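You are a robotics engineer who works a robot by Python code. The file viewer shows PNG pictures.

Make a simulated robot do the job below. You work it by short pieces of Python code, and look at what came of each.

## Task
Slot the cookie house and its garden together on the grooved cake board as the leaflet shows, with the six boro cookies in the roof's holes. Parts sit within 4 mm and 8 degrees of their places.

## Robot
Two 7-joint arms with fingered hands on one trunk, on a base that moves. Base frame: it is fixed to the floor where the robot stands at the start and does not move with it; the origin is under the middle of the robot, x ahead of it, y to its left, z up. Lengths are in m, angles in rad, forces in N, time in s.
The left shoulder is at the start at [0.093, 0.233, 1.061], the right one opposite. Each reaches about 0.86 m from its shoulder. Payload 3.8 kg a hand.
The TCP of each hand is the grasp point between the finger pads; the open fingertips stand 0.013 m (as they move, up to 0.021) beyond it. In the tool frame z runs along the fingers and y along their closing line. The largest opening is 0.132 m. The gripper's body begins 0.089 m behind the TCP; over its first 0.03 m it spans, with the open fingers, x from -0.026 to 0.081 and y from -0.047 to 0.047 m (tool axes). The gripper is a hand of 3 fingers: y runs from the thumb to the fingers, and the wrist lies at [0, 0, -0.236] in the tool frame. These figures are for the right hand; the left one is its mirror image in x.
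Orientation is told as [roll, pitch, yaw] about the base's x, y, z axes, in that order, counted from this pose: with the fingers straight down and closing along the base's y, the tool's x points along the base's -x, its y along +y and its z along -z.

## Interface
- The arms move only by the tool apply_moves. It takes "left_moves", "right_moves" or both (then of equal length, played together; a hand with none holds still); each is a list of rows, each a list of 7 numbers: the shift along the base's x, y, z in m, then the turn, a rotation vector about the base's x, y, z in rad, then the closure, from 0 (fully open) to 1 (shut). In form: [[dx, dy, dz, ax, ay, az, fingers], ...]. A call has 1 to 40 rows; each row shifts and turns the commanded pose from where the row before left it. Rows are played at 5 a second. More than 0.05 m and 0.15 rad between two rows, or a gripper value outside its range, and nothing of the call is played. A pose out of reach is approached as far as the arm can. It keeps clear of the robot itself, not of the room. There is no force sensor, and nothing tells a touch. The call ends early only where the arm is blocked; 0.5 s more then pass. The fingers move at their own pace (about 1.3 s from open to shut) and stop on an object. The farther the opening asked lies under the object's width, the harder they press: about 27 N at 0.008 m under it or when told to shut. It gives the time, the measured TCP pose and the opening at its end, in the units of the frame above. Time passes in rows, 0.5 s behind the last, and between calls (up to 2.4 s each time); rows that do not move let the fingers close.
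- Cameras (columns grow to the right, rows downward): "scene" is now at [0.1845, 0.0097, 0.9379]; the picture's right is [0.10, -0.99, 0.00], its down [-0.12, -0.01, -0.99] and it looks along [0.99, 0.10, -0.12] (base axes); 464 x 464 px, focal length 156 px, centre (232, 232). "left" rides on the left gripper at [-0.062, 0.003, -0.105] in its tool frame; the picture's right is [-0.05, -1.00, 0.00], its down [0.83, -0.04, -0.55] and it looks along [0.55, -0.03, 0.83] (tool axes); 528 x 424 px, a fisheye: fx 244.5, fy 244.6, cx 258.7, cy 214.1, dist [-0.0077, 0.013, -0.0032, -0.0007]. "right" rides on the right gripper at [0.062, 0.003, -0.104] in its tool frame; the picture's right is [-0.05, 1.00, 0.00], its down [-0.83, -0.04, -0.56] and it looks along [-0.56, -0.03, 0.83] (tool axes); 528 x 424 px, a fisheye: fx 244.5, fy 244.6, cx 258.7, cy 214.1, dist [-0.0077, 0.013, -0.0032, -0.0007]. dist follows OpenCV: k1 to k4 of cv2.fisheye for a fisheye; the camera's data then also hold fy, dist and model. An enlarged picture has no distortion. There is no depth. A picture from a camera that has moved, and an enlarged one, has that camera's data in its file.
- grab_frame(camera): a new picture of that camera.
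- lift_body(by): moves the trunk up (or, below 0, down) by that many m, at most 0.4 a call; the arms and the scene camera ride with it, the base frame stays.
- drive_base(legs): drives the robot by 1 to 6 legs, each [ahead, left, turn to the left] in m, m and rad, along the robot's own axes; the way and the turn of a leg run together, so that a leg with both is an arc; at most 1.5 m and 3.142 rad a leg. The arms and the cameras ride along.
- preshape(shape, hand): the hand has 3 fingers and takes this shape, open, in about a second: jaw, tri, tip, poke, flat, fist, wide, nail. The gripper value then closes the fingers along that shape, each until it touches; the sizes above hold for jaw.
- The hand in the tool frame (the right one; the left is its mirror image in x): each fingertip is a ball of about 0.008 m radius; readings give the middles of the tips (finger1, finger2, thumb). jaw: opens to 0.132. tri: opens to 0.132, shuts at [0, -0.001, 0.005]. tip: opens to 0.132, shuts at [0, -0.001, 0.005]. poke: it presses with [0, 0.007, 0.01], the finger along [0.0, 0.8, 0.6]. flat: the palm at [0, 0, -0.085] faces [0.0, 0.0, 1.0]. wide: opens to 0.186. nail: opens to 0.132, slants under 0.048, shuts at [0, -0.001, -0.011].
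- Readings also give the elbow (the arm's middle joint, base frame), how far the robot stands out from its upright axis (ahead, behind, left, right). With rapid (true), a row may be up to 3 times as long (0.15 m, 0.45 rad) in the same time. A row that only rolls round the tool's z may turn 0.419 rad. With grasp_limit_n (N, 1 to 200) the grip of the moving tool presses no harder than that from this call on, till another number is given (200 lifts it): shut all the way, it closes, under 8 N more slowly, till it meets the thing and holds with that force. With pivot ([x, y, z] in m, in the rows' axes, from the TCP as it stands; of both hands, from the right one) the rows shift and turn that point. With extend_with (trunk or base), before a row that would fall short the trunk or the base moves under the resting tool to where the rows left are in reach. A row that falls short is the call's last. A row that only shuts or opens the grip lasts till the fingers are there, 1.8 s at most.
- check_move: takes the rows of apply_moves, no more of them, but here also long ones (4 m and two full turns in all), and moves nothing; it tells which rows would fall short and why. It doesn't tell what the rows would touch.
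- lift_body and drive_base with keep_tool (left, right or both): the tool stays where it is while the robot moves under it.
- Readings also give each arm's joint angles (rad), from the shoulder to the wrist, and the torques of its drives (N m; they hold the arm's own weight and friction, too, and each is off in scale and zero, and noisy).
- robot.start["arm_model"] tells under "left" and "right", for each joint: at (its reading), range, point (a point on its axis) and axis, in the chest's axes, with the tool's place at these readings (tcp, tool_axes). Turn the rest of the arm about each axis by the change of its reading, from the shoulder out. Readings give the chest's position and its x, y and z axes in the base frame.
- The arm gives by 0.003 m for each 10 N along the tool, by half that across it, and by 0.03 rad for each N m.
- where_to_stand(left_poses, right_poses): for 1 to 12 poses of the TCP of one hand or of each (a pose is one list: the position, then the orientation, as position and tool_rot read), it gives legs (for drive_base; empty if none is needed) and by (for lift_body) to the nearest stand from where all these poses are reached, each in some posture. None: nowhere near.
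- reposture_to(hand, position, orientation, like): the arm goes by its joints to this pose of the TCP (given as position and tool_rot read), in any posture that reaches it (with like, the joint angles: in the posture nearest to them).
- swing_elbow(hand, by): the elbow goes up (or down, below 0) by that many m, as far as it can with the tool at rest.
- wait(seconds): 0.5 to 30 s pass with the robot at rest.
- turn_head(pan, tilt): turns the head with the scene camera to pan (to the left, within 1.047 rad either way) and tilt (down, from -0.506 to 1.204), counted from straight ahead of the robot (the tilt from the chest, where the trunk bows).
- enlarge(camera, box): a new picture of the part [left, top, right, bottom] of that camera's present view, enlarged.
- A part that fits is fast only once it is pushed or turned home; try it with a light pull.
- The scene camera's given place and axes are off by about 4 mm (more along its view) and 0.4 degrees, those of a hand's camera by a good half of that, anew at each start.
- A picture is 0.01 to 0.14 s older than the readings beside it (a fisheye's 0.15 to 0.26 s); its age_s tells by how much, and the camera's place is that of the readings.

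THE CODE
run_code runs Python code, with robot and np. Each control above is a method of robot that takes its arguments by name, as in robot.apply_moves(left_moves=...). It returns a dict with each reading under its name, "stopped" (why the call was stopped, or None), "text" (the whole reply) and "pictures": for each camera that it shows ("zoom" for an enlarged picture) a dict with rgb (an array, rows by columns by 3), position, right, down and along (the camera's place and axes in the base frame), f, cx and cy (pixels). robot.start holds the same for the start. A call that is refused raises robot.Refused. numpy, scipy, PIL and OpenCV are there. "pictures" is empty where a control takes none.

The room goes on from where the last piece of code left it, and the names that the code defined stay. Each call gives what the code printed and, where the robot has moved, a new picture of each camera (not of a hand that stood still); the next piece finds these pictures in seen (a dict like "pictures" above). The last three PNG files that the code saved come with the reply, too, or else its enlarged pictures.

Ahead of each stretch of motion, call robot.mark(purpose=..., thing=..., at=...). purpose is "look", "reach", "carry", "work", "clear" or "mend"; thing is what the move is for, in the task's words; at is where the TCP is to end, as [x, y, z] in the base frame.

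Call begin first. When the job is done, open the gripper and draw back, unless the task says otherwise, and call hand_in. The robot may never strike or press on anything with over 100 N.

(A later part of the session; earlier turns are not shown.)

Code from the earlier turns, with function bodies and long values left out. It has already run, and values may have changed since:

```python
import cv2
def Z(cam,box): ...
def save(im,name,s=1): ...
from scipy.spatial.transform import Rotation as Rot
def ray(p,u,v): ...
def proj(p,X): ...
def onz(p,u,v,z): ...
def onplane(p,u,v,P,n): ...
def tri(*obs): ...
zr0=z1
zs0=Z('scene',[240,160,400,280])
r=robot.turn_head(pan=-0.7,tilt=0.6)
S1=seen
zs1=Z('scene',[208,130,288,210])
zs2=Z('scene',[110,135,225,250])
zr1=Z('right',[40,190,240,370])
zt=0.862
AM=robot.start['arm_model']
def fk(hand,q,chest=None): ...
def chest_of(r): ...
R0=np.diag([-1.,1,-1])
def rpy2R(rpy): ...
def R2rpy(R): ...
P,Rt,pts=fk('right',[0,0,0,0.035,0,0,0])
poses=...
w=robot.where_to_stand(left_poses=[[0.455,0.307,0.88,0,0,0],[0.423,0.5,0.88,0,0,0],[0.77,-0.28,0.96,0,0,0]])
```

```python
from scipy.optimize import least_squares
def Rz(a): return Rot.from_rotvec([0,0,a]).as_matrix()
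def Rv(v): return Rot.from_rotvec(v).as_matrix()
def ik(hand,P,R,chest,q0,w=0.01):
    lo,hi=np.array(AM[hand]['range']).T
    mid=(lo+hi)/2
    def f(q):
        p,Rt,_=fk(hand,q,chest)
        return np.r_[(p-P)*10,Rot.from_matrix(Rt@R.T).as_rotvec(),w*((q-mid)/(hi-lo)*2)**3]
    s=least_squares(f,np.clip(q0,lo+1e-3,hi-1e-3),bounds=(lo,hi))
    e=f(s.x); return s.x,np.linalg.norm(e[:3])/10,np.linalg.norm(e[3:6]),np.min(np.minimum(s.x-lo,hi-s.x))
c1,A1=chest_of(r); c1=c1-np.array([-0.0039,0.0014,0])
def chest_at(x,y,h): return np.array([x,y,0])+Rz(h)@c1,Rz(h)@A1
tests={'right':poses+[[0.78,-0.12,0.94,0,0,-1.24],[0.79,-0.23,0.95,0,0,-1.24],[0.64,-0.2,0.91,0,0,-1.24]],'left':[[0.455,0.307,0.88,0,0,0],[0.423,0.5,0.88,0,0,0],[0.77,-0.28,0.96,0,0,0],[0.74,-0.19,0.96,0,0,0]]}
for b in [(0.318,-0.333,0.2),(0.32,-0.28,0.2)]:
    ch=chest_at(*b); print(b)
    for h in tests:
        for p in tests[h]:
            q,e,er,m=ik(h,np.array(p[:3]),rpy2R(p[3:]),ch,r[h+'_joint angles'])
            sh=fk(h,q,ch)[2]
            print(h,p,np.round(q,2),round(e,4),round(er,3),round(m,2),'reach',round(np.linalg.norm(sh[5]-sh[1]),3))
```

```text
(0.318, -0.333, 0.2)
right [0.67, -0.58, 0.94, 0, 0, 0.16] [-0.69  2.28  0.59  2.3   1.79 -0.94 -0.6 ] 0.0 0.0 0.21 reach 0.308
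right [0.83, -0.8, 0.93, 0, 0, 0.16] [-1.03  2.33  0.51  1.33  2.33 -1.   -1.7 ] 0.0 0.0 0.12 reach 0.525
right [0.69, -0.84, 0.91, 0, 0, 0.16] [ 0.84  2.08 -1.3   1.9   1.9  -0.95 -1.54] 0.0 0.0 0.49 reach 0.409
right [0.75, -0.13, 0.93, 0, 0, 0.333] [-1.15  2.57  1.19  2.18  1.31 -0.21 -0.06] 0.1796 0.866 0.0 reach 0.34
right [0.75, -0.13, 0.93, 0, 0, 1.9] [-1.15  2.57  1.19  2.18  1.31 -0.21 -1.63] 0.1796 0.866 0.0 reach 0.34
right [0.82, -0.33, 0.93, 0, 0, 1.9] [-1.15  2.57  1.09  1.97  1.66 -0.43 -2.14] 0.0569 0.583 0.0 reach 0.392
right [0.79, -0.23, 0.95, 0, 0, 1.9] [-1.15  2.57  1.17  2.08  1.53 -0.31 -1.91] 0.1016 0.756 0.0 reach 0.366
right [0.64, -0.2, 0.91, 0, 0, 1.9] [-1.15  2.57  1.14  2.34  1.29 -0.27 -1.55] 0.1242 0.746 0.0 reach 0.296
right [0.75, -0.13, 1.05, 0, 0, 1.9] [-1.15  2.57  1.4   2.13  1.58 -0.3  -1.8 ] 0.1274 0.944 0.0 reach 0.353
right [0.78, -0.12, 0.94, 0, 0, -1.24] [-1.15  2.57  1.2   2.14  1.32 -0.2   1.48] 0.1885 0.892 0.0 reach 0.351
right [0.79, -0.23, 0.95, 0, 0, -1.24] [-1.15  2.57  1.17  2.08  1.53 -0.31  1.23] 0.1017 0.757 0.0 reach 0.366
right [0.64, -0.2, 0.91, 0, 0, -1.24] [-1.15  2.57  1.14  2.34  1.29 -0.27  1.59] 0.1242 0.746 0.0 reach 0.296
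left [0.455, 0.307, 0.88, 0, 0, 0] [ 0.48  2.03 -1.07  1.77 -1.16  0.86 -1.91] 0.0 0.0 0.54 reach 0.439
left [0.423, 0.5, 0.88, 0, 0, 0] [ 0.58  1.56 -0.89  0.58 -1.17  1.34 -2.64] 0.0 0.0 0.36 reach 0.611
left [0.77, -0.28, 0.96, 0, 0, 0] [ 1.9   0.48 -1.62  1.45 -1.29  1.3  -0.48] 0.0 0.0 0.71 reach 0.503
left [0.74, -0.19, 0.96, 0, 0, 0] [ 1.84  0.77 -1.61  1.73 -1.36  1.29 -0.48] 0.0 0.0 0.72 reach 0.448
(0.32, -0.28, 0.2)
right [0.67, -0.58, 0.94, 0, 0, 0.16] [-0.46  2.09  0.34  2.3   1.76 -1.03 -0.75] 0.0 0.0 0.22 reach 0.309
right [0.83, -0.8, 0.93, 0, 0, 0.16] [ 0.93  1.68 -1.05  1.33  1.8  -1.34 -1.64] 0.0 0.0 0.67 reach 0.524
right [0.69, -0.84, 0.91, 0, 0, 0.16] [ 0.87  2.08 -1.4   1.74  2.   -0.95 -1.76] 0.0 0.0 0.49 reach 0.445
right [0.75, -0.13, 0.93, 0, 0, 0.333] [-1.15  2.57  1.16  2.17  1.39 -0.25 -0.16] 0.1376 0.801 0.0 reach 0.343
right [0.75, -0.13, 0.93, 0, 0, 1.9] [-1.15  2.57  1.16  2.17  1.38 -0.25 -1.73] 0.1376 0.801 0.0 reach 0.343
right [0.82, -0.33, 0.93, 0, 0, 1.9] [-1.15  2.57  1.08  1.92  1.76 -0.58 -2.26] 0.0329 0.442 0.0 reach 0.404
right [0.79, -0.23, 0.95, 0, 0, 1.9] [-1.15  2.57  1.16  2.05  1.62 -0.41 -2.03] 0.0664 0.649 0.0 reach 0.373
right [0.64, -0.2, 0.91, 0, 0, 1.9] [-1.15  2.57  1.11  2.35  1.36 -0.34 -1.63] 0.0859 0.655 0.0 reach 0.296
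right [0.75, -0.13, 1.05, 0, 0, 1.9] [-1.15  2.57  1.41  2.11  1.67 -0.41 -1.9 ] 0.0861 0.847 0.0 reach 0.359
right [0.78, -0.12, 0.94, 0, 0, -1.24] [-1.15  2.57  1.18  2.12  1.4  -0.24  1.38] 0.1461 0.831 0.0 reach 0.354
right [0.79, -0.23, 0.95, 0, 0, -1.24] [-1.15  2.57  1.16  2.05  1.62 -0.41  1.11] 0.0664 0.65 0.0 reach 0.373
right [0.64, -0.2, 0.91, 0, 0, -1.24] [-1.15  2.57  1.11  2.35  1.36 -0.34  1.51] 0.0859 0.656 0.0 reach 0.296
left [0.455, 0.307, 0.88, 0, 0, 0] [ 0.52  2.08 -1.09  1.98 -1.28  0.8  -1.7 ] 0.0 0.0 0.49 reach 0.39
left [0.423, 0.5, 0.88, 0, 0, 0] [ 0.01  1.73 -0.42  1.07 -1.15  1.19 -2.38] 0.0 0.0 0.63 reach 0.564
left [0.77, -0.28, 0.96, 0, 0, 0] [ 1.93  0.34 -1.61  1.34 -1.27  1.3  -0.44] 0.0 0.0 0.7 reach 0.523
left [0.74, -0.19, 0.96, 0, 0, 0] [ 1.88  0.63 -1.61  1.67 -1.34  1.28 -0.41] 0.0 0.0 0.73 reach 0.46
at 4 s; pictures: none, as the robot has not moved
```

```python
qR=np.array([1.7,0.8,-1.5,1.6,1.4,-1.3,-0.8])
for b in [(0.318,-0.333,0.2),(0.32,-0.30,0.2)]:
    ch=chest_at(*b); print(b)
    for p in tests['right']:
        q,e,er,m=ik('right',np.array(p[:3]),rpy2R(p[3:]),ch,qR)
        sh=fk('right',q,ch)[2]
        print(p,np.round(q,2),round(e,4),round(er,3),round(m,2),'reach',round(np.linalg.norm(sh[5]-sh[1]),3),sh[3])
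```

```text
(0.318, -0.333, 0.2)
[0.67, -0.58, 0.94, 0, 0, 0.16] [ 1.04  1.66 -0.99  2.41  1.59 -1.37 -0.5 ] 0.0 0.0 0.11 reach 0.279 [ 0.5449 -0.845   1.2366]
[0.83, -0.8, 0.93, 0, 0, 0.16] [ 1.04  1.67 -1.13  1.48  1.77 -1.32 -1.47] 0.0 0.0 0.69 reach 0.498 [ 0.5424 -0.8467  1.2342]
[0.69, -0.84, 0.91, 0, 0, 0.16] [ 0.84  2.08 -1.3   1.9   1.9  -0.95 -1.54] 0.0 0.0 0.49 reach 0.409 [ 0.4418 -0.8583  1.3124]
[0.75, -0.13, 0.93, 0, 0, 0.333] [ 1.8   0.2  -1.49  1.12  1.72 -1.4  -0.45] 0.0 0.0 0.61 reach 0.558 [ 0.6869 -0.4186  1.2133]
[0.75, -0.13, 0.93, 0, 0, 1.9] [ 1.79  0.2  -1.48  1.12  1.71 -1.41 -2.01] 0.0 0.0 0.6 reach 0.558 [ 0.6872 -0.4191  1.2113]
[0.82, -0.33, 0.93, 0, 0, 1.9] [ 1.67  0.78 -1.5   1.55  1.68 -1.36 -2.17] 0.0 0.0 0.65 reach 0.484 [ 0.715  -0.6039  1.2252]
[0.79, -0.23, 0.95, 0, 0, 1.9] [ 1.77  0.52 -1.49  1.39  1.73 -1.39 -2.06] 0.0 0.0 0.61 reach 0.514 [ 0.7145 -0.5156  1.234 ]
[0.64, -0.2, 0.91, 0, 0, 1.9] [ 1.79  0.41 -1.56  1.78  1.63 -1.28 -1.56] 0.0 0.0 0.73 reach 0.438 [ 0.7077 -0.479   1.2305]
[0.75, -0.13, 1.05, 0, 0, 1.9] [ 2.    0.27 -1.43  1.08  1.89 -1.54 -2.06] 0.0 0.0 0.46 reach 0.562 [ 0.6763 -0.42    1.285 ]
[0.78, -0.12, 0.94, 0, 0, -1.24] [ 1.8   0.13 -1.46  0.9   1.73 -1.44  0.98] 0.0 0.0 0.54 reach 0.584 [ 0.6766 -0.3987  1.2095]
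[0.79, -0.23, 0.95, 0, 0, -1.24] [ 1.78  0.52 -1.51  1.39  1.74 -1.38  1.08] 0.0 0.0 0.63 reach 0.514 [ 0.714  -0.5147  1.2375]
[0.64, -0.2, 0.91, 0, 0, -1.24] [ 1.8   0.41 -1.56  1.77  1.63 -1.27  1.58] 0.0 0.0 0.73 reach 0.438 [ 0.7075 -0.4786  1.2317]
(0.32, -0.3, 0.2)
[0.67, -0.58, 0.94, 0, 0, 0.16] [ 0.62  1.72 -0.57  2.38  1.61 -1.38 -0.62] 0.0 0.0 0.13 reach 0.286 [ 0.513  -0.8284  1.2324]
[0.83, -0.8, 0.93, 0, 0, 0.16] [ 0.97  1.68 -1.08  1.4   1.79 -1.33 -1.57] 0.0 0.0 0.68 reach 0.513 [ 0.5386 -0.817   1.232 ]
[0.69, -0.84, 0.91, 0, 0, 0.16] [ 0.86  2.08 -1.37  1.81  1.96 -0.94 -1.68] 0.0 0.0 0.48 reach 0.43 [ 0.4412 -0.826   1.3118]
[0.75, -0.13, 0.93, 0, 0, 0.333] [ 1.79  0.32 -1.51  1.29  1.72 -1.37 -0.39] 0.0 0.0 0.64 reach 0.531 [ 0.7027 -0.4203  1.221 ]
[0.75, -0.13, 0.93, 0, 0, 1.9] [ 1.78  0.32 -1.5   1.29  1.71 -1.38 -1.96] 0.0 0.0 0.63 reach 0.531 [ 0.703  -0.4208  1.2188]
[0.82, -0.33, 0.93, 0, 0, 1.9] [ 1.65  0.87 -1.5   1.64  1.67 -1.35 -2.18] 0.0 0.0 0.65 reach 0.467 [ 0.711  -0.6018  1.2278]
[0.79, -0.23, 0.95, 0, 0, 1.9] [ 1.75  0.62 -1.5   1.51  1.72 -1.38 -2.05] 0.0 0.0 0.63 reach 0.492 [ 0.7187 -0.5158  1.2388]
[0.64, -0.2, 0.91, 0, 0, 1.9] [ 1.78  0.5  -1.57  1.9   1.61 -1.27 -1.53] 0.0 0.0 0.62 reach 0.41 [ 0.7154 -0.4757  1.2347]
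[0.75, -0.13, 1.05, 0, 0, 1.9] [ 1.99  0.39 -1.44  1.26  1.9  -1.52 -2.01] 0.0 0.0 0.49 reach 0.536 [ 0.6909 -0.4232  1.2933]
[0.78, -0.12, 0.94, 0, 0, -1.24] [ 1.79  0.27 -1.49  1.11  1.73 -1.41  1.05] 0.0 0.0 0.6 reach 0.558 [ 0.6968 -0.4041  1.2188]
[0.79, -0.23, 0.95, 0, 0, -1.24] [ 1.77  0.62 -1.52  1.51  1.73 -1.37  1.09] 0.0 0.0 0.64 reach 0.492 [ 0.7182 -0.5149  1.2424]
[0.64, -0.2, 0.91, 0, 0, -1.24] [ 1.78  0.5  -1.57  1.9   1.61 -1.26  1.61] 0.0 0.0 0.62 reach 0.41 [ 0.7153 -0.4754  1.2354]
at 4 s; pictures: none, as the robot has not moved
```

```python
d=Rz(-0.1)@np.array([0.304,-0.311,0])
robot.mark(purpose='reach',thing='cookie house parts in the rack',at=[0.69,-0.51,1.2])
r=robot.drive_base(legs=[[float(d[0]),float(d[1]),0.2]]); print(r['text'])
r=robot.turn_head(pan=-0.4,tilt=0.45); print(r['text'])
```

```text
time_s: 7.7
left_position: [0.7871, -0.1531, 1.2017]
left_tool_rot: [-0.002, -0.001, 0.203]
left_width: 0.1318
left_shape: jaw
left_fingertips: [[-0.0122, 0.0738, 0.0047], [0.0121, 0.0748, 0.005], [-0.0001, -0.075, 0.0038]]
left_joint angles: [1.976, 0.632, -1.087, 1.105, -1.372, 1.957, -0.592]
left_joint torques: [20.93, 6.71, 3.12, -1.59, 0.05, 0.19, -0.01]
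left_elbow: [0.5725, 0.018, 1.3193]
right_position: [0.6984, -0.5098, 1.2008]
right_tool_rot: [0.0, -0.003, 0.199]
right_width: 0.132
right_shape: jaw
right_fingertips: [[0.0119, 0.074, 0.0047], [-0.0117, 0.0734, 0.0048], [0.0006, -0.0748, 0.0039]]
right_joint angles: [-0.154, 2.491, 0.641, 1.808, 2.463, -1.508, -0.963]
right_joint torques: [9.18, 4.33, 3.33, -3.91, -0.03, -0.01, 0.11]
right_elbow: [0.4756, -0.7108, 1.4333]
trunk travel left (down, up): [-0.48, 0.002]
robot x, y, heading: [0.3057, -0.3131, 0.202]
stands out: [0.591, 0.28, 0.345, 0.506]
chest position: [0.2897, -0.3148, 1.1824]
chest axes: [[0.9716, 0.1969, -0.1312], [-0.1986, 0.9801, 0.0003], [0.1286, 0.0258, 0.9914]]
head pan, tilt: [-0.7, 0.599]
time_s: 8.9
left_position: [0.7868, -0.1528, 1.2021]
left_tool_rot: [-0.002, -0.001, 0.203]
left_width: 0.1318
left_shape: jaw
left_fingertips: [[-0.0122, 0.0738, 0.0047], [0.0121, 0.0748, 0.005], [-0.0001, -0.075, 0.0038]]
left_joint angles: [1.976, 0.632, -1.087, 1.105, -1.372, 1.957, -0.592]
left_joint torques: [20.13, 6.3, 3.09, -1.49, 0.05, 0.14, -0.04]
left_elbow: [0.5725, 0.018, 1.3193]
right_position: [0.698, -0.5096, 1.2011]
right_tool_rot: [0.0, -0.003, 0.199]
right_width: 0.132
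right_shape: jaw
right_fingertips: [[0.0119, 0.074, 0.0047], [-0.0117, 0.0734, 0.0048], [0.0006, -0.0748, 0.0039]]
right_joint angles: [-0.154, 2.491, 0.641, 1.808, 2.463, -1.508, -0.963]
right_joint torques: [8.56, 4.89, 3.34, -3.91, -0.06, 0.08, 0.11]
right_elbow: [0.4793, -0.7145, 1.4323]
trunk travel left (down, up): [-0.48, 0.002]
robot x, y, heading: [0.3058, -0.3131, 0.202]
stands out: [0.591, 0.28, 0.345, 0.505]
chest position: [0.2894, -0.3146, 1.1824]
chest axes: [[0.9717, 0.1969, -0.1308], [-0.1986, 0.9801, 0.0], [0.1282, 0.026, 0.9914]]
head pan, tilt: [-0.401, 0.45]
at 9 s; pictures: scene, right, left
```

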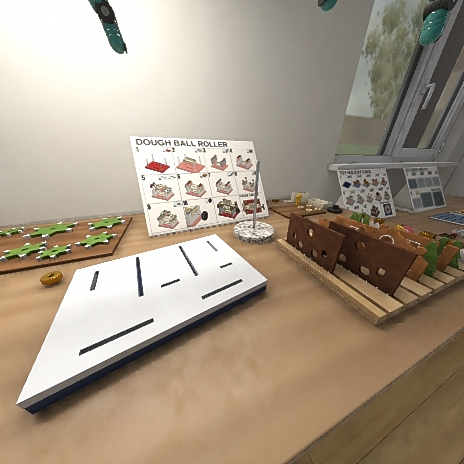

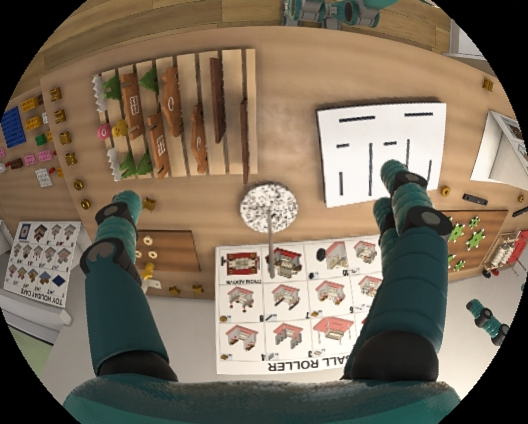

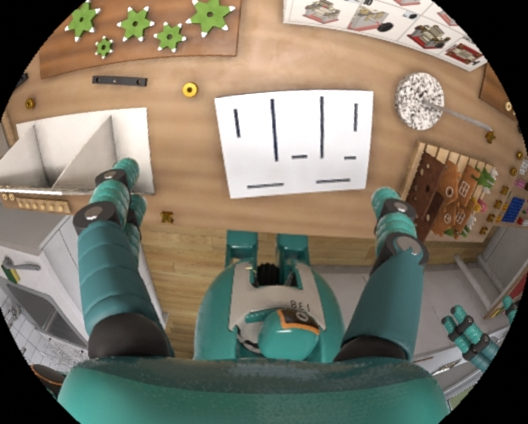

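```python
S2=seen
def Zs(cam,box):
    return Z(cam,box)
rr2=Z('right',[90,35,265,200]); rs2=Z('scene',[275,175,464,335]); rl2=Z('left',[395,130,515,250])
save(rr2,'a.png',2.5);save(rs2,'b.png',2.5);save(rl2,'c.png',2)
```

```text
at 9 s; pictures: a.png, b.png, c.png
```

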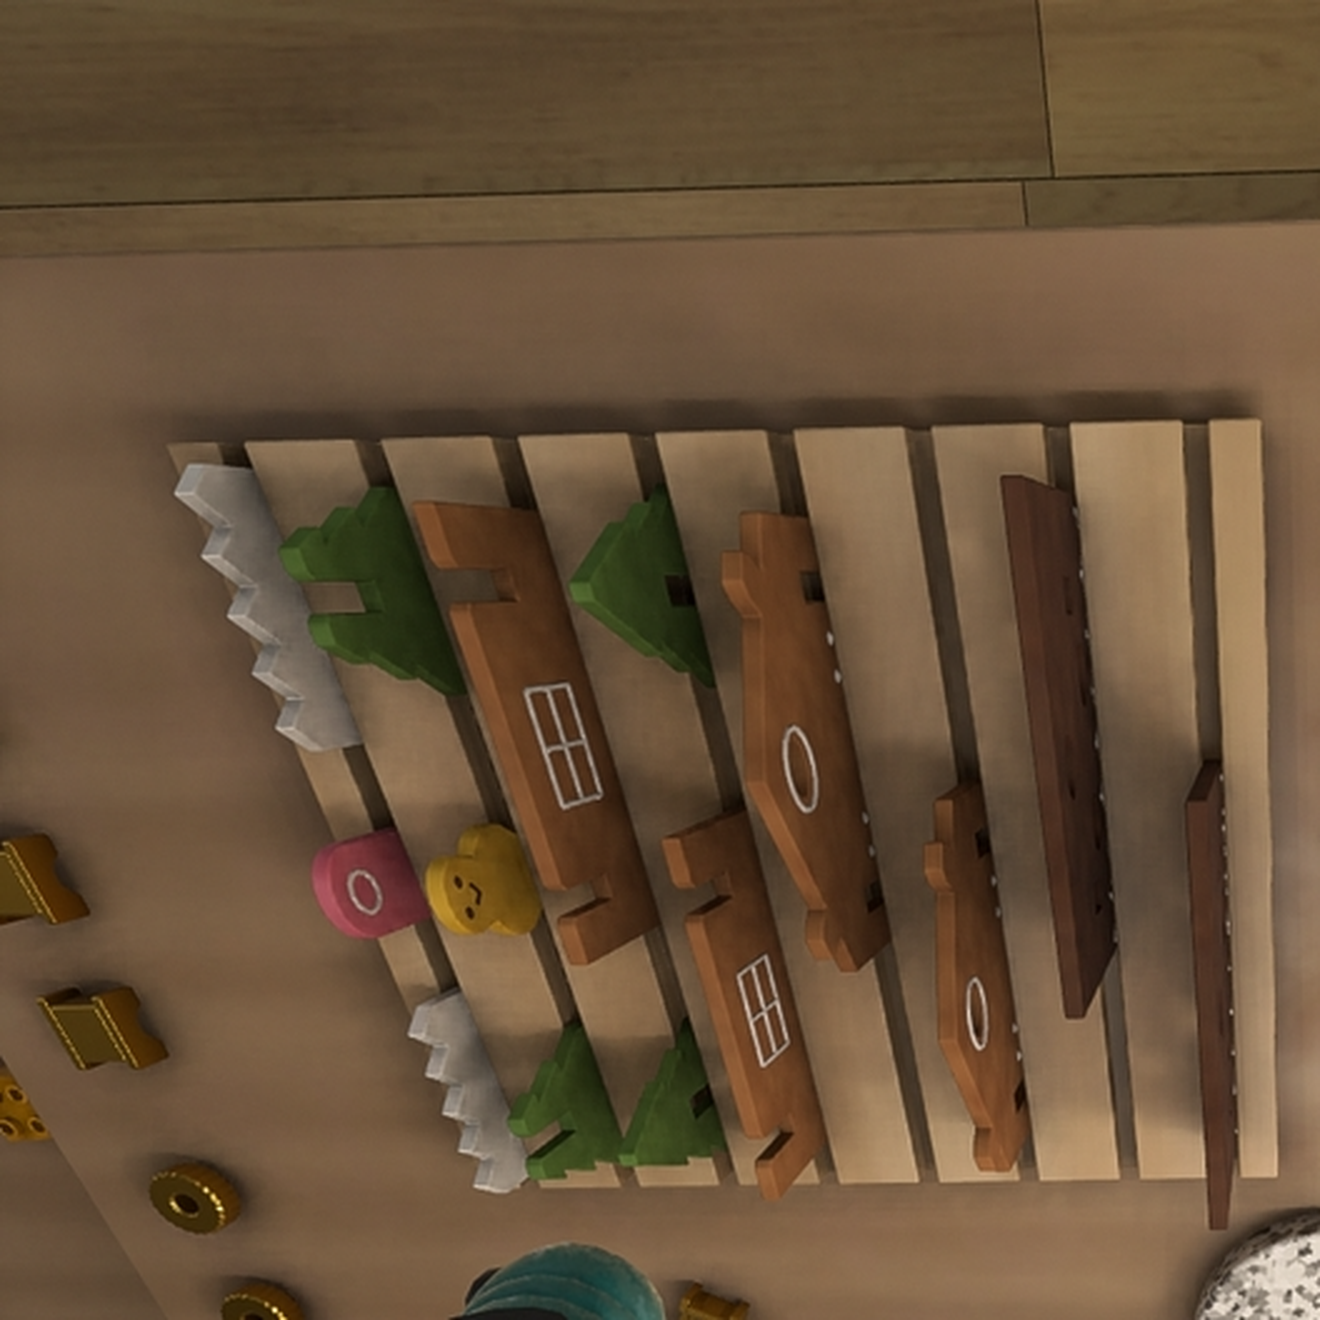

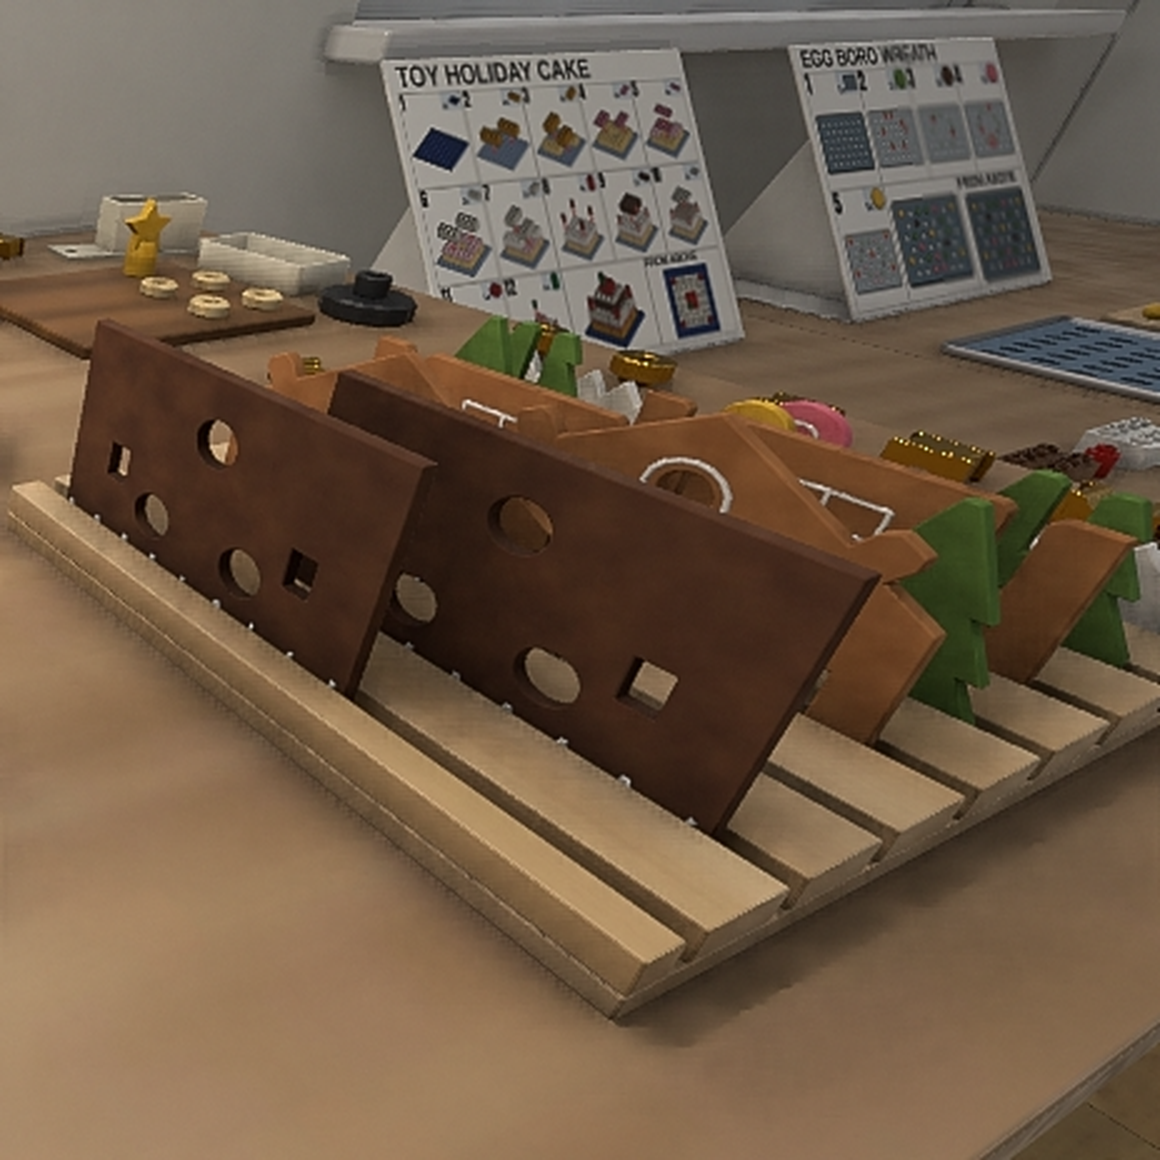

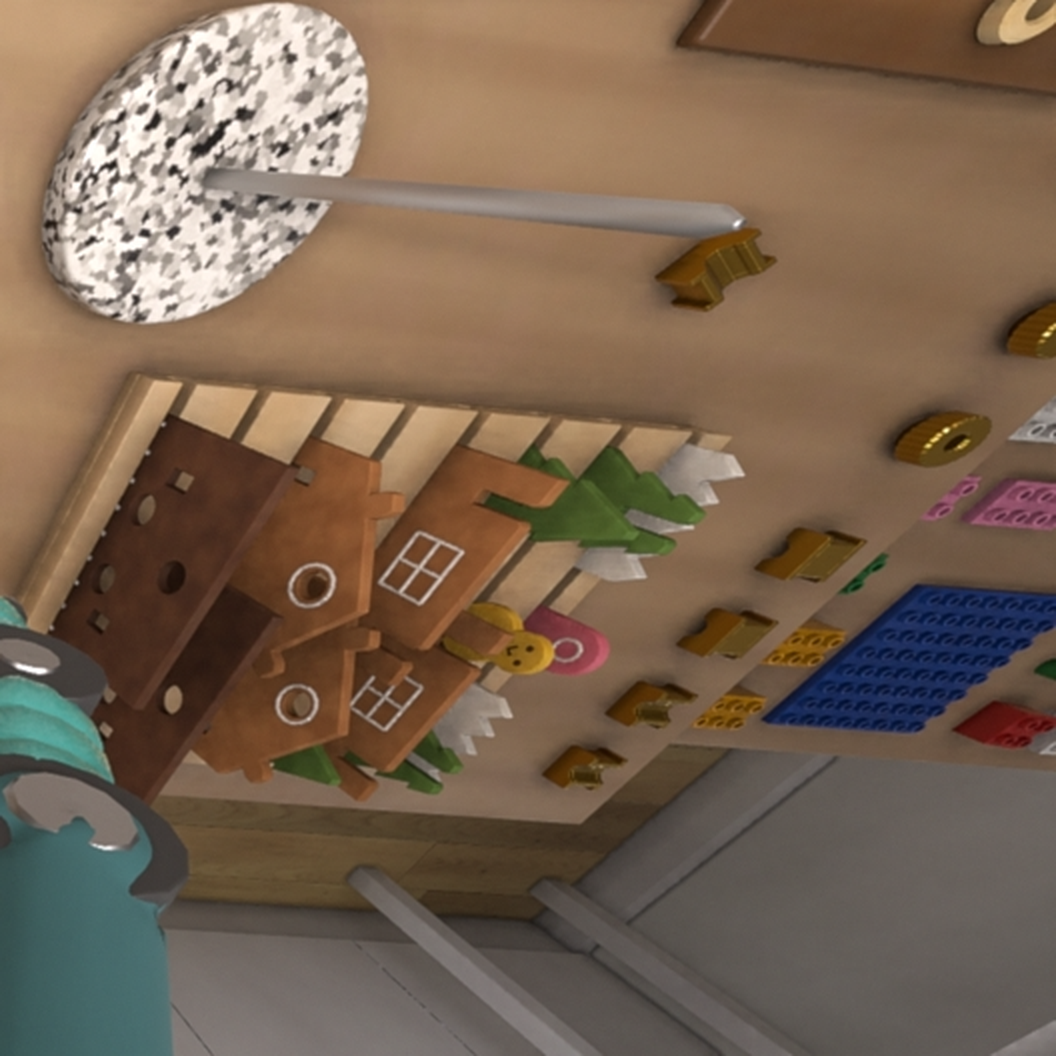

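```python
CAL={c:np.zeros(6) for c in ['scene','left','right']}
def cor(p,cal=None):
    """camera data corrected by mount offset (camera axes)"""
    c=(cal or CAL)[p['cam']]
    A=np.stack([p['right'],p['down'],p['along']],1)
    U,_,Vt=np.linalg.svd(A);A=U@Vt
    q=dict(p); q['position']=np.array(p['position'])+A@c[:3]; A2=A@Rv(c[3:])
    q['right'],q['down'],q['along']=A2.T
    return q
def Z(cam,box):
    p=robot.enlarge(camera=cam, box=[int(round(b)) for b in box])['pictures']['zoom']; p=dict(p); p['cam']=cam; return p
def G(cam):
    p=dict(robot.grab_frame(camera=cam)['pictures'][cam]); p['cam']=cam; return p
def tiles(cam,pts,size=None,base=None):
    b=base or G(cam); H,W=b['rgb'].shape[:2]
    size=size or (78 if cam=='scene' else 88)
    uv=proj(b,np.array(pts)); lo=np.maximum(uv.min(0)-4,0); hi=np.minimum(uv.max(0)+4,[W,H])
    st=size*0.85; n=np.maximum(np.ceil((hi-lo-size)/st),0).astype(int)+1
    out=[]
    for i in range(n[0]):
        for j in range(n[1]):
            c=(lo+hi)/2+(np.array([i,j])-(n-1)/2)*st
            x0=int(np.clip(c[0]-size/2,0,W-size)); y0=int(np.clip(c[1]-size/2,0,H-size))
            out.append(Z(cam,[x0,y0,x0+size,y0+size]))
    return out+[b]
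PIXOFF=0.5
def sample(ps,X,cal=None):
    sh=X.shape[:-1]; X=X.reshape(-1,3); out=np.zeros(sh+(3,),np.uint8); best=np.full(sh,-1e9)
    for p in ps:
        q=cor(p,cal); uv=proj(q,X).reshape(sh+(2,)).astype(np.float32)-PIXOFF; H,W=p['rgb'].shape[:2]
        m=np.minimum(np.minimum(uv[...,0],W-1-uv[...,0]),np.minimum(uv[...,1],H-1-uv[...,1]))
        m=np.where(((X-q['position'])@q['along']).reshape(sh)>0,m,-1)
        sc=np.where(m>1,(m if p['f']>260 else 0.5),-1e9)
        im=cv2.remap(np.ascontiguousarray(p['rgb']),uv[...,0],uv[...,1],cv2.INTER_CUBIC)
        k=sc>best; out[k]=im[k]; best[k]=sc[k]
    return out
def ortho(ps,O,ex,ey,xr,yr,res=0.00025,cal=None):
    """columns: ex from xr[0] to xr[1]; rows: ey from yr[1] (top) down to yr[0]"""
    xs=np.arange(xr[0],xr[1],res)+res/2; ys=np.arange(yr[1],yr[0],-res)-res/2
    X=np.array(O)+xs[None,:,None]*np.array(ex)+ys[:,None,None]*np.array(ey)
    return sample(ps,X,cal)
def grid(im,xr,yr,res,step=0.01,lab=2,col=(0,255,255),lines=False):
    im=im.copy()
    for k in range(int(np.ceil(xr[0]/step)),int(np.floor(xr[1]/step))+1):
        x=int(round((k*step-xr[0])/res)); cv2.line(im,(x,0),(x,8),col,1); cv2.line(im,(x,im.shape[0]-8),(x,im.shape[0]),col,1)
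        if k%lab==0: cv2.putText(im,str(int(round(k*step*1000))),(x-10,22),0,0.4,col,1)
        for j in range(int(np.ceil(yr[0]/step)),int(np.floor(yr[1]/step))+1):
            y=int(round((yr[1]-j*step)/res)); cv2.circle(im,(x,y),1,col,-1)
    for j in range(int(np.ceil(yr[0]/step)),int(np.floor(yr[1]/step))+1):
        y=int(round((yr[1]-j*step)/res)); cv2.line(im,(0,y),(8,y),col,1)
        if j%lab==0: cv2.putText(im,str(int(round(j*step*1000))),(10,y+4),0,0.4,col,1)
    return im
BO=np.array([0.7365,-0.244,0.886]); bh=0.333
def bax(h): return np.array([np.sin(h),-np.cos(h),0]),np.array([np.cos(h),np.sin(h),0])
bx,by=bax(bh); ez=np.array([0,0,1.])
bc=[BO+a*0.145*bx+b*0.105*by for a in(-1,1) for b in(-1,1)]
TB={c:tiles(c,bc) for c in ['left','right','scene']}
print({c:len(TB[c]) for c in TB},[round(p['f']) for p in TB['left']],[round(p['f']) for p in TB['right']])
for c,n in zip(['left','right','scene'],'abc'):
    xr=(-0.15,0.15);yr=(-0.11,0.11)
    save(grid(ortho(TB[c],BO,bx,by,xr,yr),xr,yr,0.00025,col=(255,0,0)),n+'.png')
```

```text
{'left': 7, 'right': 5, 'scene': 13} [1098, 1364, 1106, 1372, 906, 1094, 244] [1040, 1230, 672, 847, 244]
at 9 s; pictures: a.png, b.png, c.png
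```

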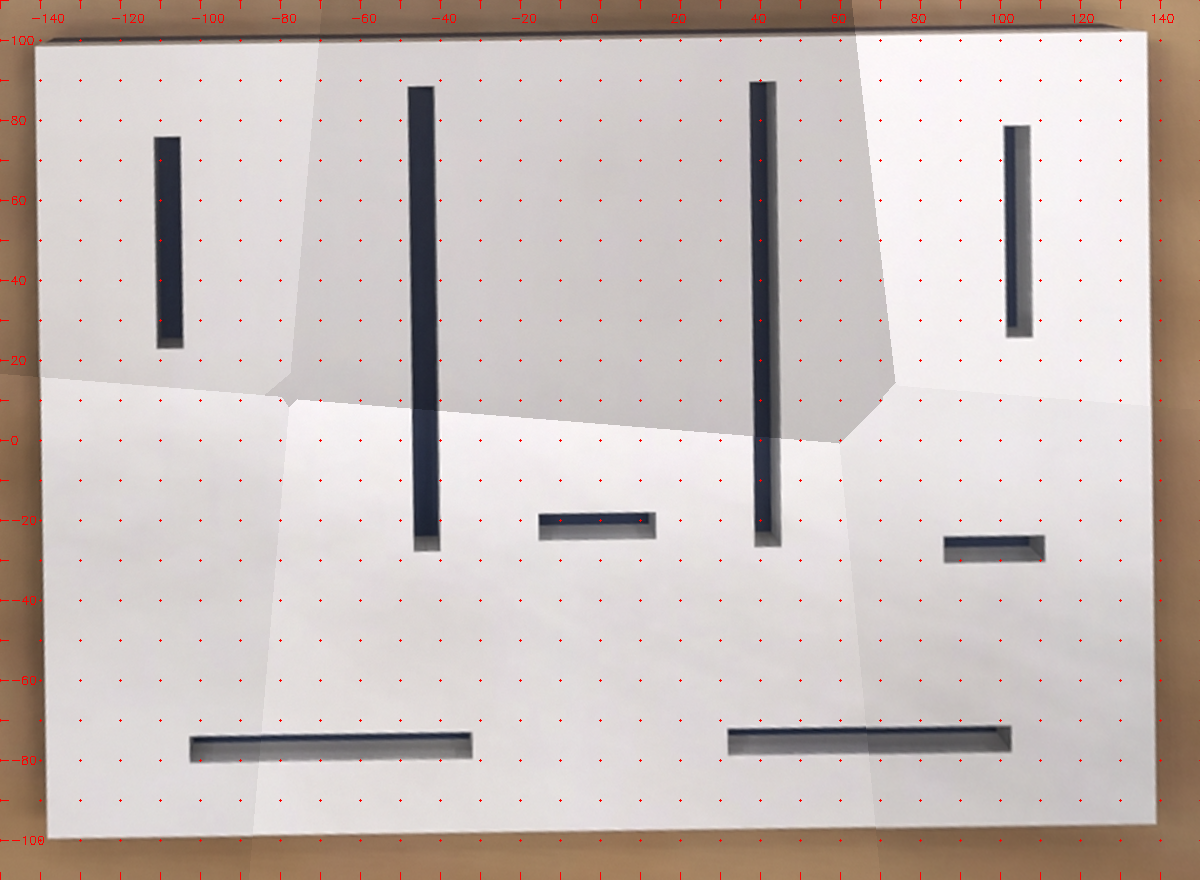

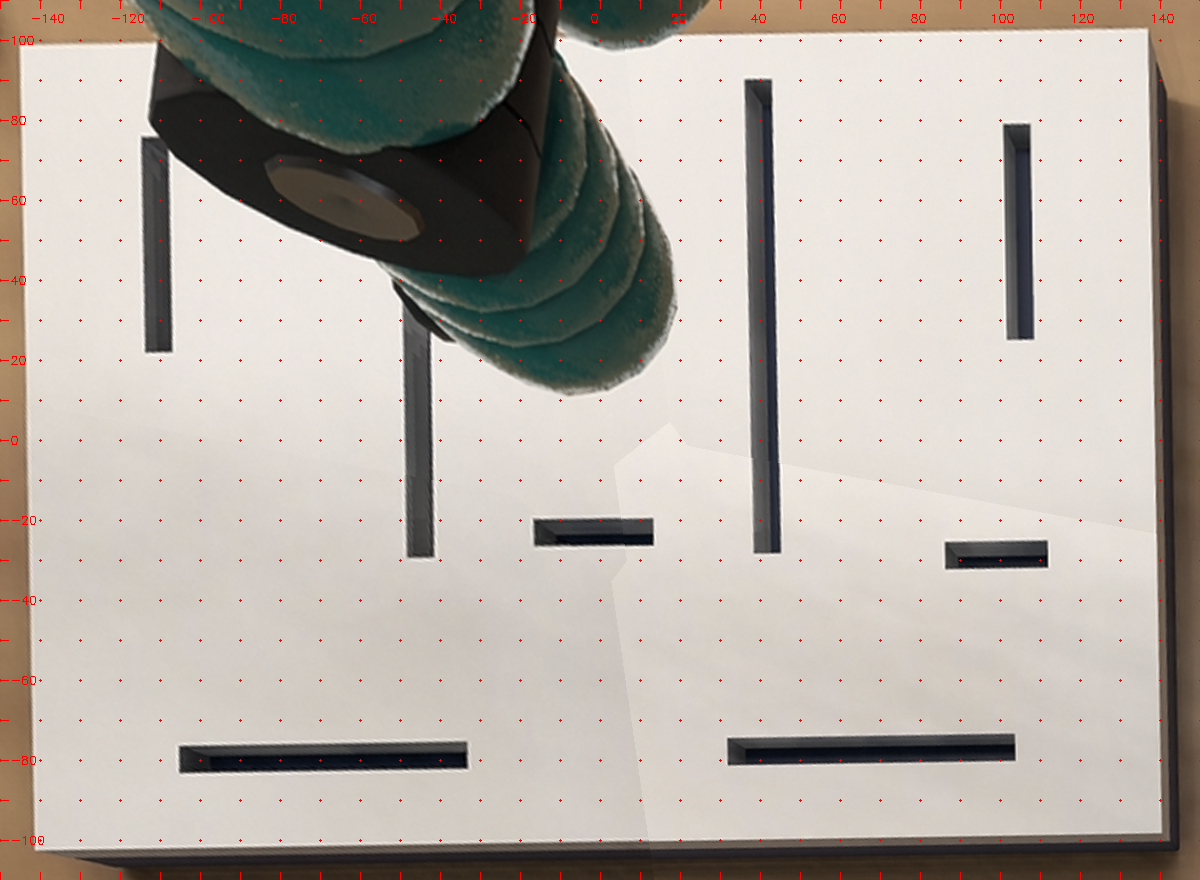

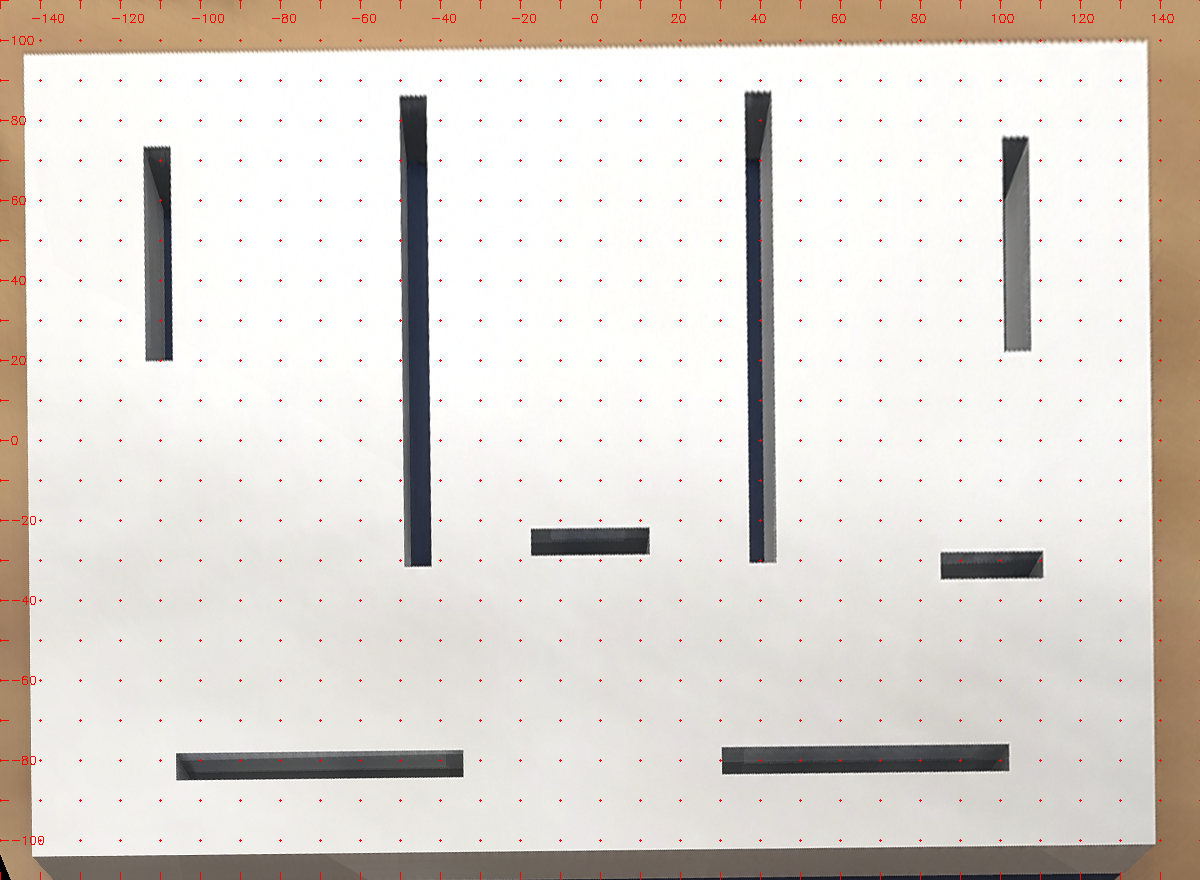

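```python
from scipy.ndimage import gaussian_filter1d
# rect: cx,cy,hx,hy  (mm)
GR={'wallL':[-43,31,3.3,58.5],'wallR':[43,31,3.3,58.5],'treeL':[-107,51,3.3,26.6],'treeR':[107,51,3.3,26.6],
    'door':[0,-22.5,14.7,3.3],'man':[99,-29.5,12.7,3.3],'fenceL':[-68,-77,35.6,3.3],'fenceR':[68,-77,35.6,3.3],'board':[0,0,140,100]}
def camdir(p,X):
    q=cor(p); d=np.array(X)-q['position']; d=np.array([d@q['right'],d@q['down'],d@q['along']]); return d/np.linalg.norm(d)
def board_edges(ps,B,win=2.5,names=None,minc=35):
    O=np.array(B[:3]); ex,ey=bax(B[3]); out=[]
    for nm,(cx,cy,hx,hy) in GR.items():
        if names and nm not in names: continue
        for ax in (0,1):
            h=(hx,hy)[ax]; ho=(hx,hy)[1-ax]
            for sg in (-1,1):
                n=max(1,int(ho/8)); ts=np.linspace(-ho+4,ho-4,n+1) if ho>6 else [0]
                for t in ts:
                    s=np.arange(-win,win,0.05); w=np.linspace(-1.2,1.2,9)
                    L=np.zeros((len(w),len(s),2)); L[...,ax]=(cx,cy)[ax]+sg*(h+s[None]); L[...,1-ax]=(cx,cy)[1-ax]+t+w[:,None]
                    X=O+(L[...,:1]*ex+L[...,1:]*ey)/1000
                    im=sample(ps,X).astype(float)
                    if im.sum(2).min()==0: continue
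                    pr=im.mean(0); g=pr[:,2]
                    if nm=='board': g=-g
                    dg=gaussian_filter1d(g,4,order=1); k=np.argmax(dg)
                    if k<16 or k>len(s)-17: continue
                    a,b=g[k-15],g[k+15]
                    wh=pr[k+15] if nm!='board' else pr[k-15]; ot=pr[k-15] if nm!='board' else pr[k+15]
                    if b-a<minc or wh.min()<140 or wh.max()-wh.min()>30 or ot[1]>ot[0]+12: continue
                    seg=g[k-15:k+16]; e=s[k-15]+0.05*np.sum(np.clip((b-seg)/(b-a),0,1))-0.025
                    l=np.zeros(2); l[ax]=(cx,cy)[ax]+sg*(h+e); l[1-ax]=(cx,cy)[1-ax]+t
                    out.append((nm,ax,sg,camdir(ps[0],O+(l[0]*ex+l[1]*ey)/1000)))
    return out
B0={'left':[*(BO-0.001*bx+0.0012*by),bh+0.013],'right':[*(BO-0.002*bx),bh+0.013],'scene':[*(BO-0.0025*bx-0.0025*by),bh+0.012]}
VIEWS=[]
for c in TB:
    e=board_edges(TB[c],B0[c]); print(c,len(e)); VIEWS.append(dict(p={k:v for k,v in TB[c][0].items() if k!='rgb'},e=e))
def pose_of(p,c,n=None):
    A=np.stack([p['right'],p['down'],p['along']],1);U,_,Vt=np.linalg.svd(A);A=U@Vt
    c=c if n is None else c+n
    return p['position']+A@c[:3],A@Rv(c[3:])
names=list(GR); cams=['scene','left','right']
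def BA(freeG=True,verbose=True):
    G0=np.array([GR[n] for n in names],float)
    def unpack(x):
        B=x[:4]; cal={c:x[4+6*i:10+6*i] for i,c in enumerate(cams)}; k=22
        Gm=G0.copy()
        if freeG: Gm[:-1]=G0[:-1]+x[k:k+32].reshape(8,4)*1000; k+=32
        return B,cal,Gm,x[k:].reshape(-1,6)
    def f(x,rep=False):
        B,cal,Gm,N=unpack(x); ex,ey=bax(B[3]); res=[]; rp=[]
        for v,n in zip(VIEWS,N):
            o,A=pose_of(v['p'],cal[v['p']['cam']],n)
            D=np.array([e[3] for e in v['e']])@A.T; X=o+D*((B[2]-o[2])/D[:,2:3]) -B[:3]; L=np.stack([X@ex,X@ey],1)*1000
            gi=np.array([names.index(e[0]) for e in v['e']]); ax=np.array([e[1] for e in v['e']]); sg=np.array([e[2] for e in v['e']])
            rr=L[np.arange(len(ax)),ax]-(Gm[gi,ax]+sg*Gm[gi,2+ax]); res.append(rr/0.15); rp.append(rr)
            res.append(n/np.r_[[0.0002]*3,[0.0007]*3])
        for c in cams: res.append(cal[c]/(np.r_[0.003,0.003,0.004,[0.005]*3] if c=='scene' else np.r_[0.0015,0.0015,0.002,[0.003]*3]))
        for fn in EXTRA: res.append(fn(cal))
        return rp if rep else np.concatenate(res)
    x0=np.r_[BB,np.concatenate([CAL[c] for c in cams]),np.zeros(32*freeG+6*len(VIEWS))]
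    s=least_squares(f,x0,loss='soft_l1',f_scale=2,x_scale=0.001)
    B,cal,Gm,N=unpack(s.x)
    if verbose:
        print('B',B); [print(c,cal[c]*1000) for c in cams]
        print('rms',[round(float(np.median(np.abs(q))*1.48),3) for q in f(s.x,True)]); print('N',N*1000)
        if freeG: [print(n,np.round(g,2)) for n,g in zip(names,Gm)]
        print('sd',np.sqrt(np.diag(np.linalg.inv(s.jac.T@s.jac)))[:22]*1000)
    return B,cal,Gm
EXTRA=[]; BB=np.r_[BO,bh+0.013]
B,cal,Gm=BA()
```

```text
left 153
right 133
scene 154
B [ 0.7349 -0.2442  0.8853  0.3472]
scene [ 2.1807 -0.1448  3.3002 -0.4364 -3.6486 -0.9582]
left [ 0.3603  0.7371 -2.0254 -4.6629 -0.1695 -0.7073]
right [ 1.0313 -0.8082  1.4962  2.6681 -3.6435 -0.3825]
rms [0.084, 0.07, 0.027]
N [[ 0.0064  0.0127 -0.0181 -0.2025 -0.0092 -0.0383]
 [ 0.0174 -0.0139  0.014   0.1333 -0.1708 -0.0208]
 [ 0.0091 -0.0006  0.0076 -0.0085 -0.0673 -0.0187]]
wallL [-42.99  29.92   3.34  58.64]
wallR [43.01 29.93  3.35 58.72]
treeL [-107.01   50.      3.35   26.72]
treeR [106.94  49.96   3.36  26.72]
door [  0.01 -23.01  14.78   3.33]
man [ 99.99 -30.08  12.73   3.34]
fenceL [-67.97 -77.94  35.74   3.35]
fenceR [ 68.02 -78.02  35.76   3.34]
board [  0.   0. 140. 100.]
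sd [1.193  1.082  1.2998 1.9444 1.1843 1.2772 1.2265 0.7292 1.8824 1.0921 1.1176 1.2282 1.2886 0.9649 1.3307 1.7058 1.1026 1.2267 1.309  0.8733 1.3374 1.6889]
at 9 s; pictures: none, as the robot has not moved
```

```python
GR.update({'wallL':[-43,30,3.35,58.7],'wallR':[43,30,3.35,58.7],'treeL':[-107,50,3.35,26.72],'treeR':[107,50,3.35,26.72],
    'door':[0,-23,14.74,3.35],'man':[100,-30,12.74,3.35],'fenceL':[-68,-78,35.74,3.35],'fenceR':[68,-78,35.74,3.35]})
BB,CAL,_=BA(False)
RO=np.array([0.60,-0.532,0.88]); rh=0.164; rx,ry=bax(rh)
rc=[RO+a*rx+b*ry+c*ez for a in(-0.01,0.34) for b in(-0.01,0.26) for c in (-0.02,0.08)]
TR={c:tiles(c,rc) for c in ['left','right','scene']}
print({c:len(TR[c]) for c in TR})
xr=(-0.02,0.35);yr=(-0.02,0.27)
for c,n in zip(['left','right','scene'],'abc'):
    save(grid(ortho(TR[c],RO,rx,ry,xr,yr,0.0003),xr,yr,0.0003),n+'.png')
```

```text
B [ 0.7349 -0.2442  0.8851  0.3471]
scene [ 2.1597  0.0231  3.2585 -0.343  -3.5344 -1.0043]
left [ 0.4502  0.7629 -1.9258 -4.6188 -0.3774 -0.8272]
right [ 1.127  -0.7261  1.4585  2.9844 -3.8861 -0.5799]
rms [0.092, 0.083, 0.027]
N [[ 0.0079  0.0132 -0.0174 -0.2013 -0.0205 -0.0446]
 [ 0.0188 -0.0126  0.0137  0.1463 -0.179  -0.0314]
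 [ 0.009   0.0001  0.0075 -0.0067 -0.0654 -0.0196]]
sd [1.1874 1.086  1.2913 1.9492 1.1907 1.2658 1.2258 0.7243 1.8821 1.0935 1.1251 1.2275 1.2761 0.9369 1.3102 1.7068 1.111  1.2154 1.3045 0.8618 1.3318 1.6921]
{'left': 5, 'right': 10, 'scene': 10}
at 9 s; pictures: a.png, b.png, c.png
```

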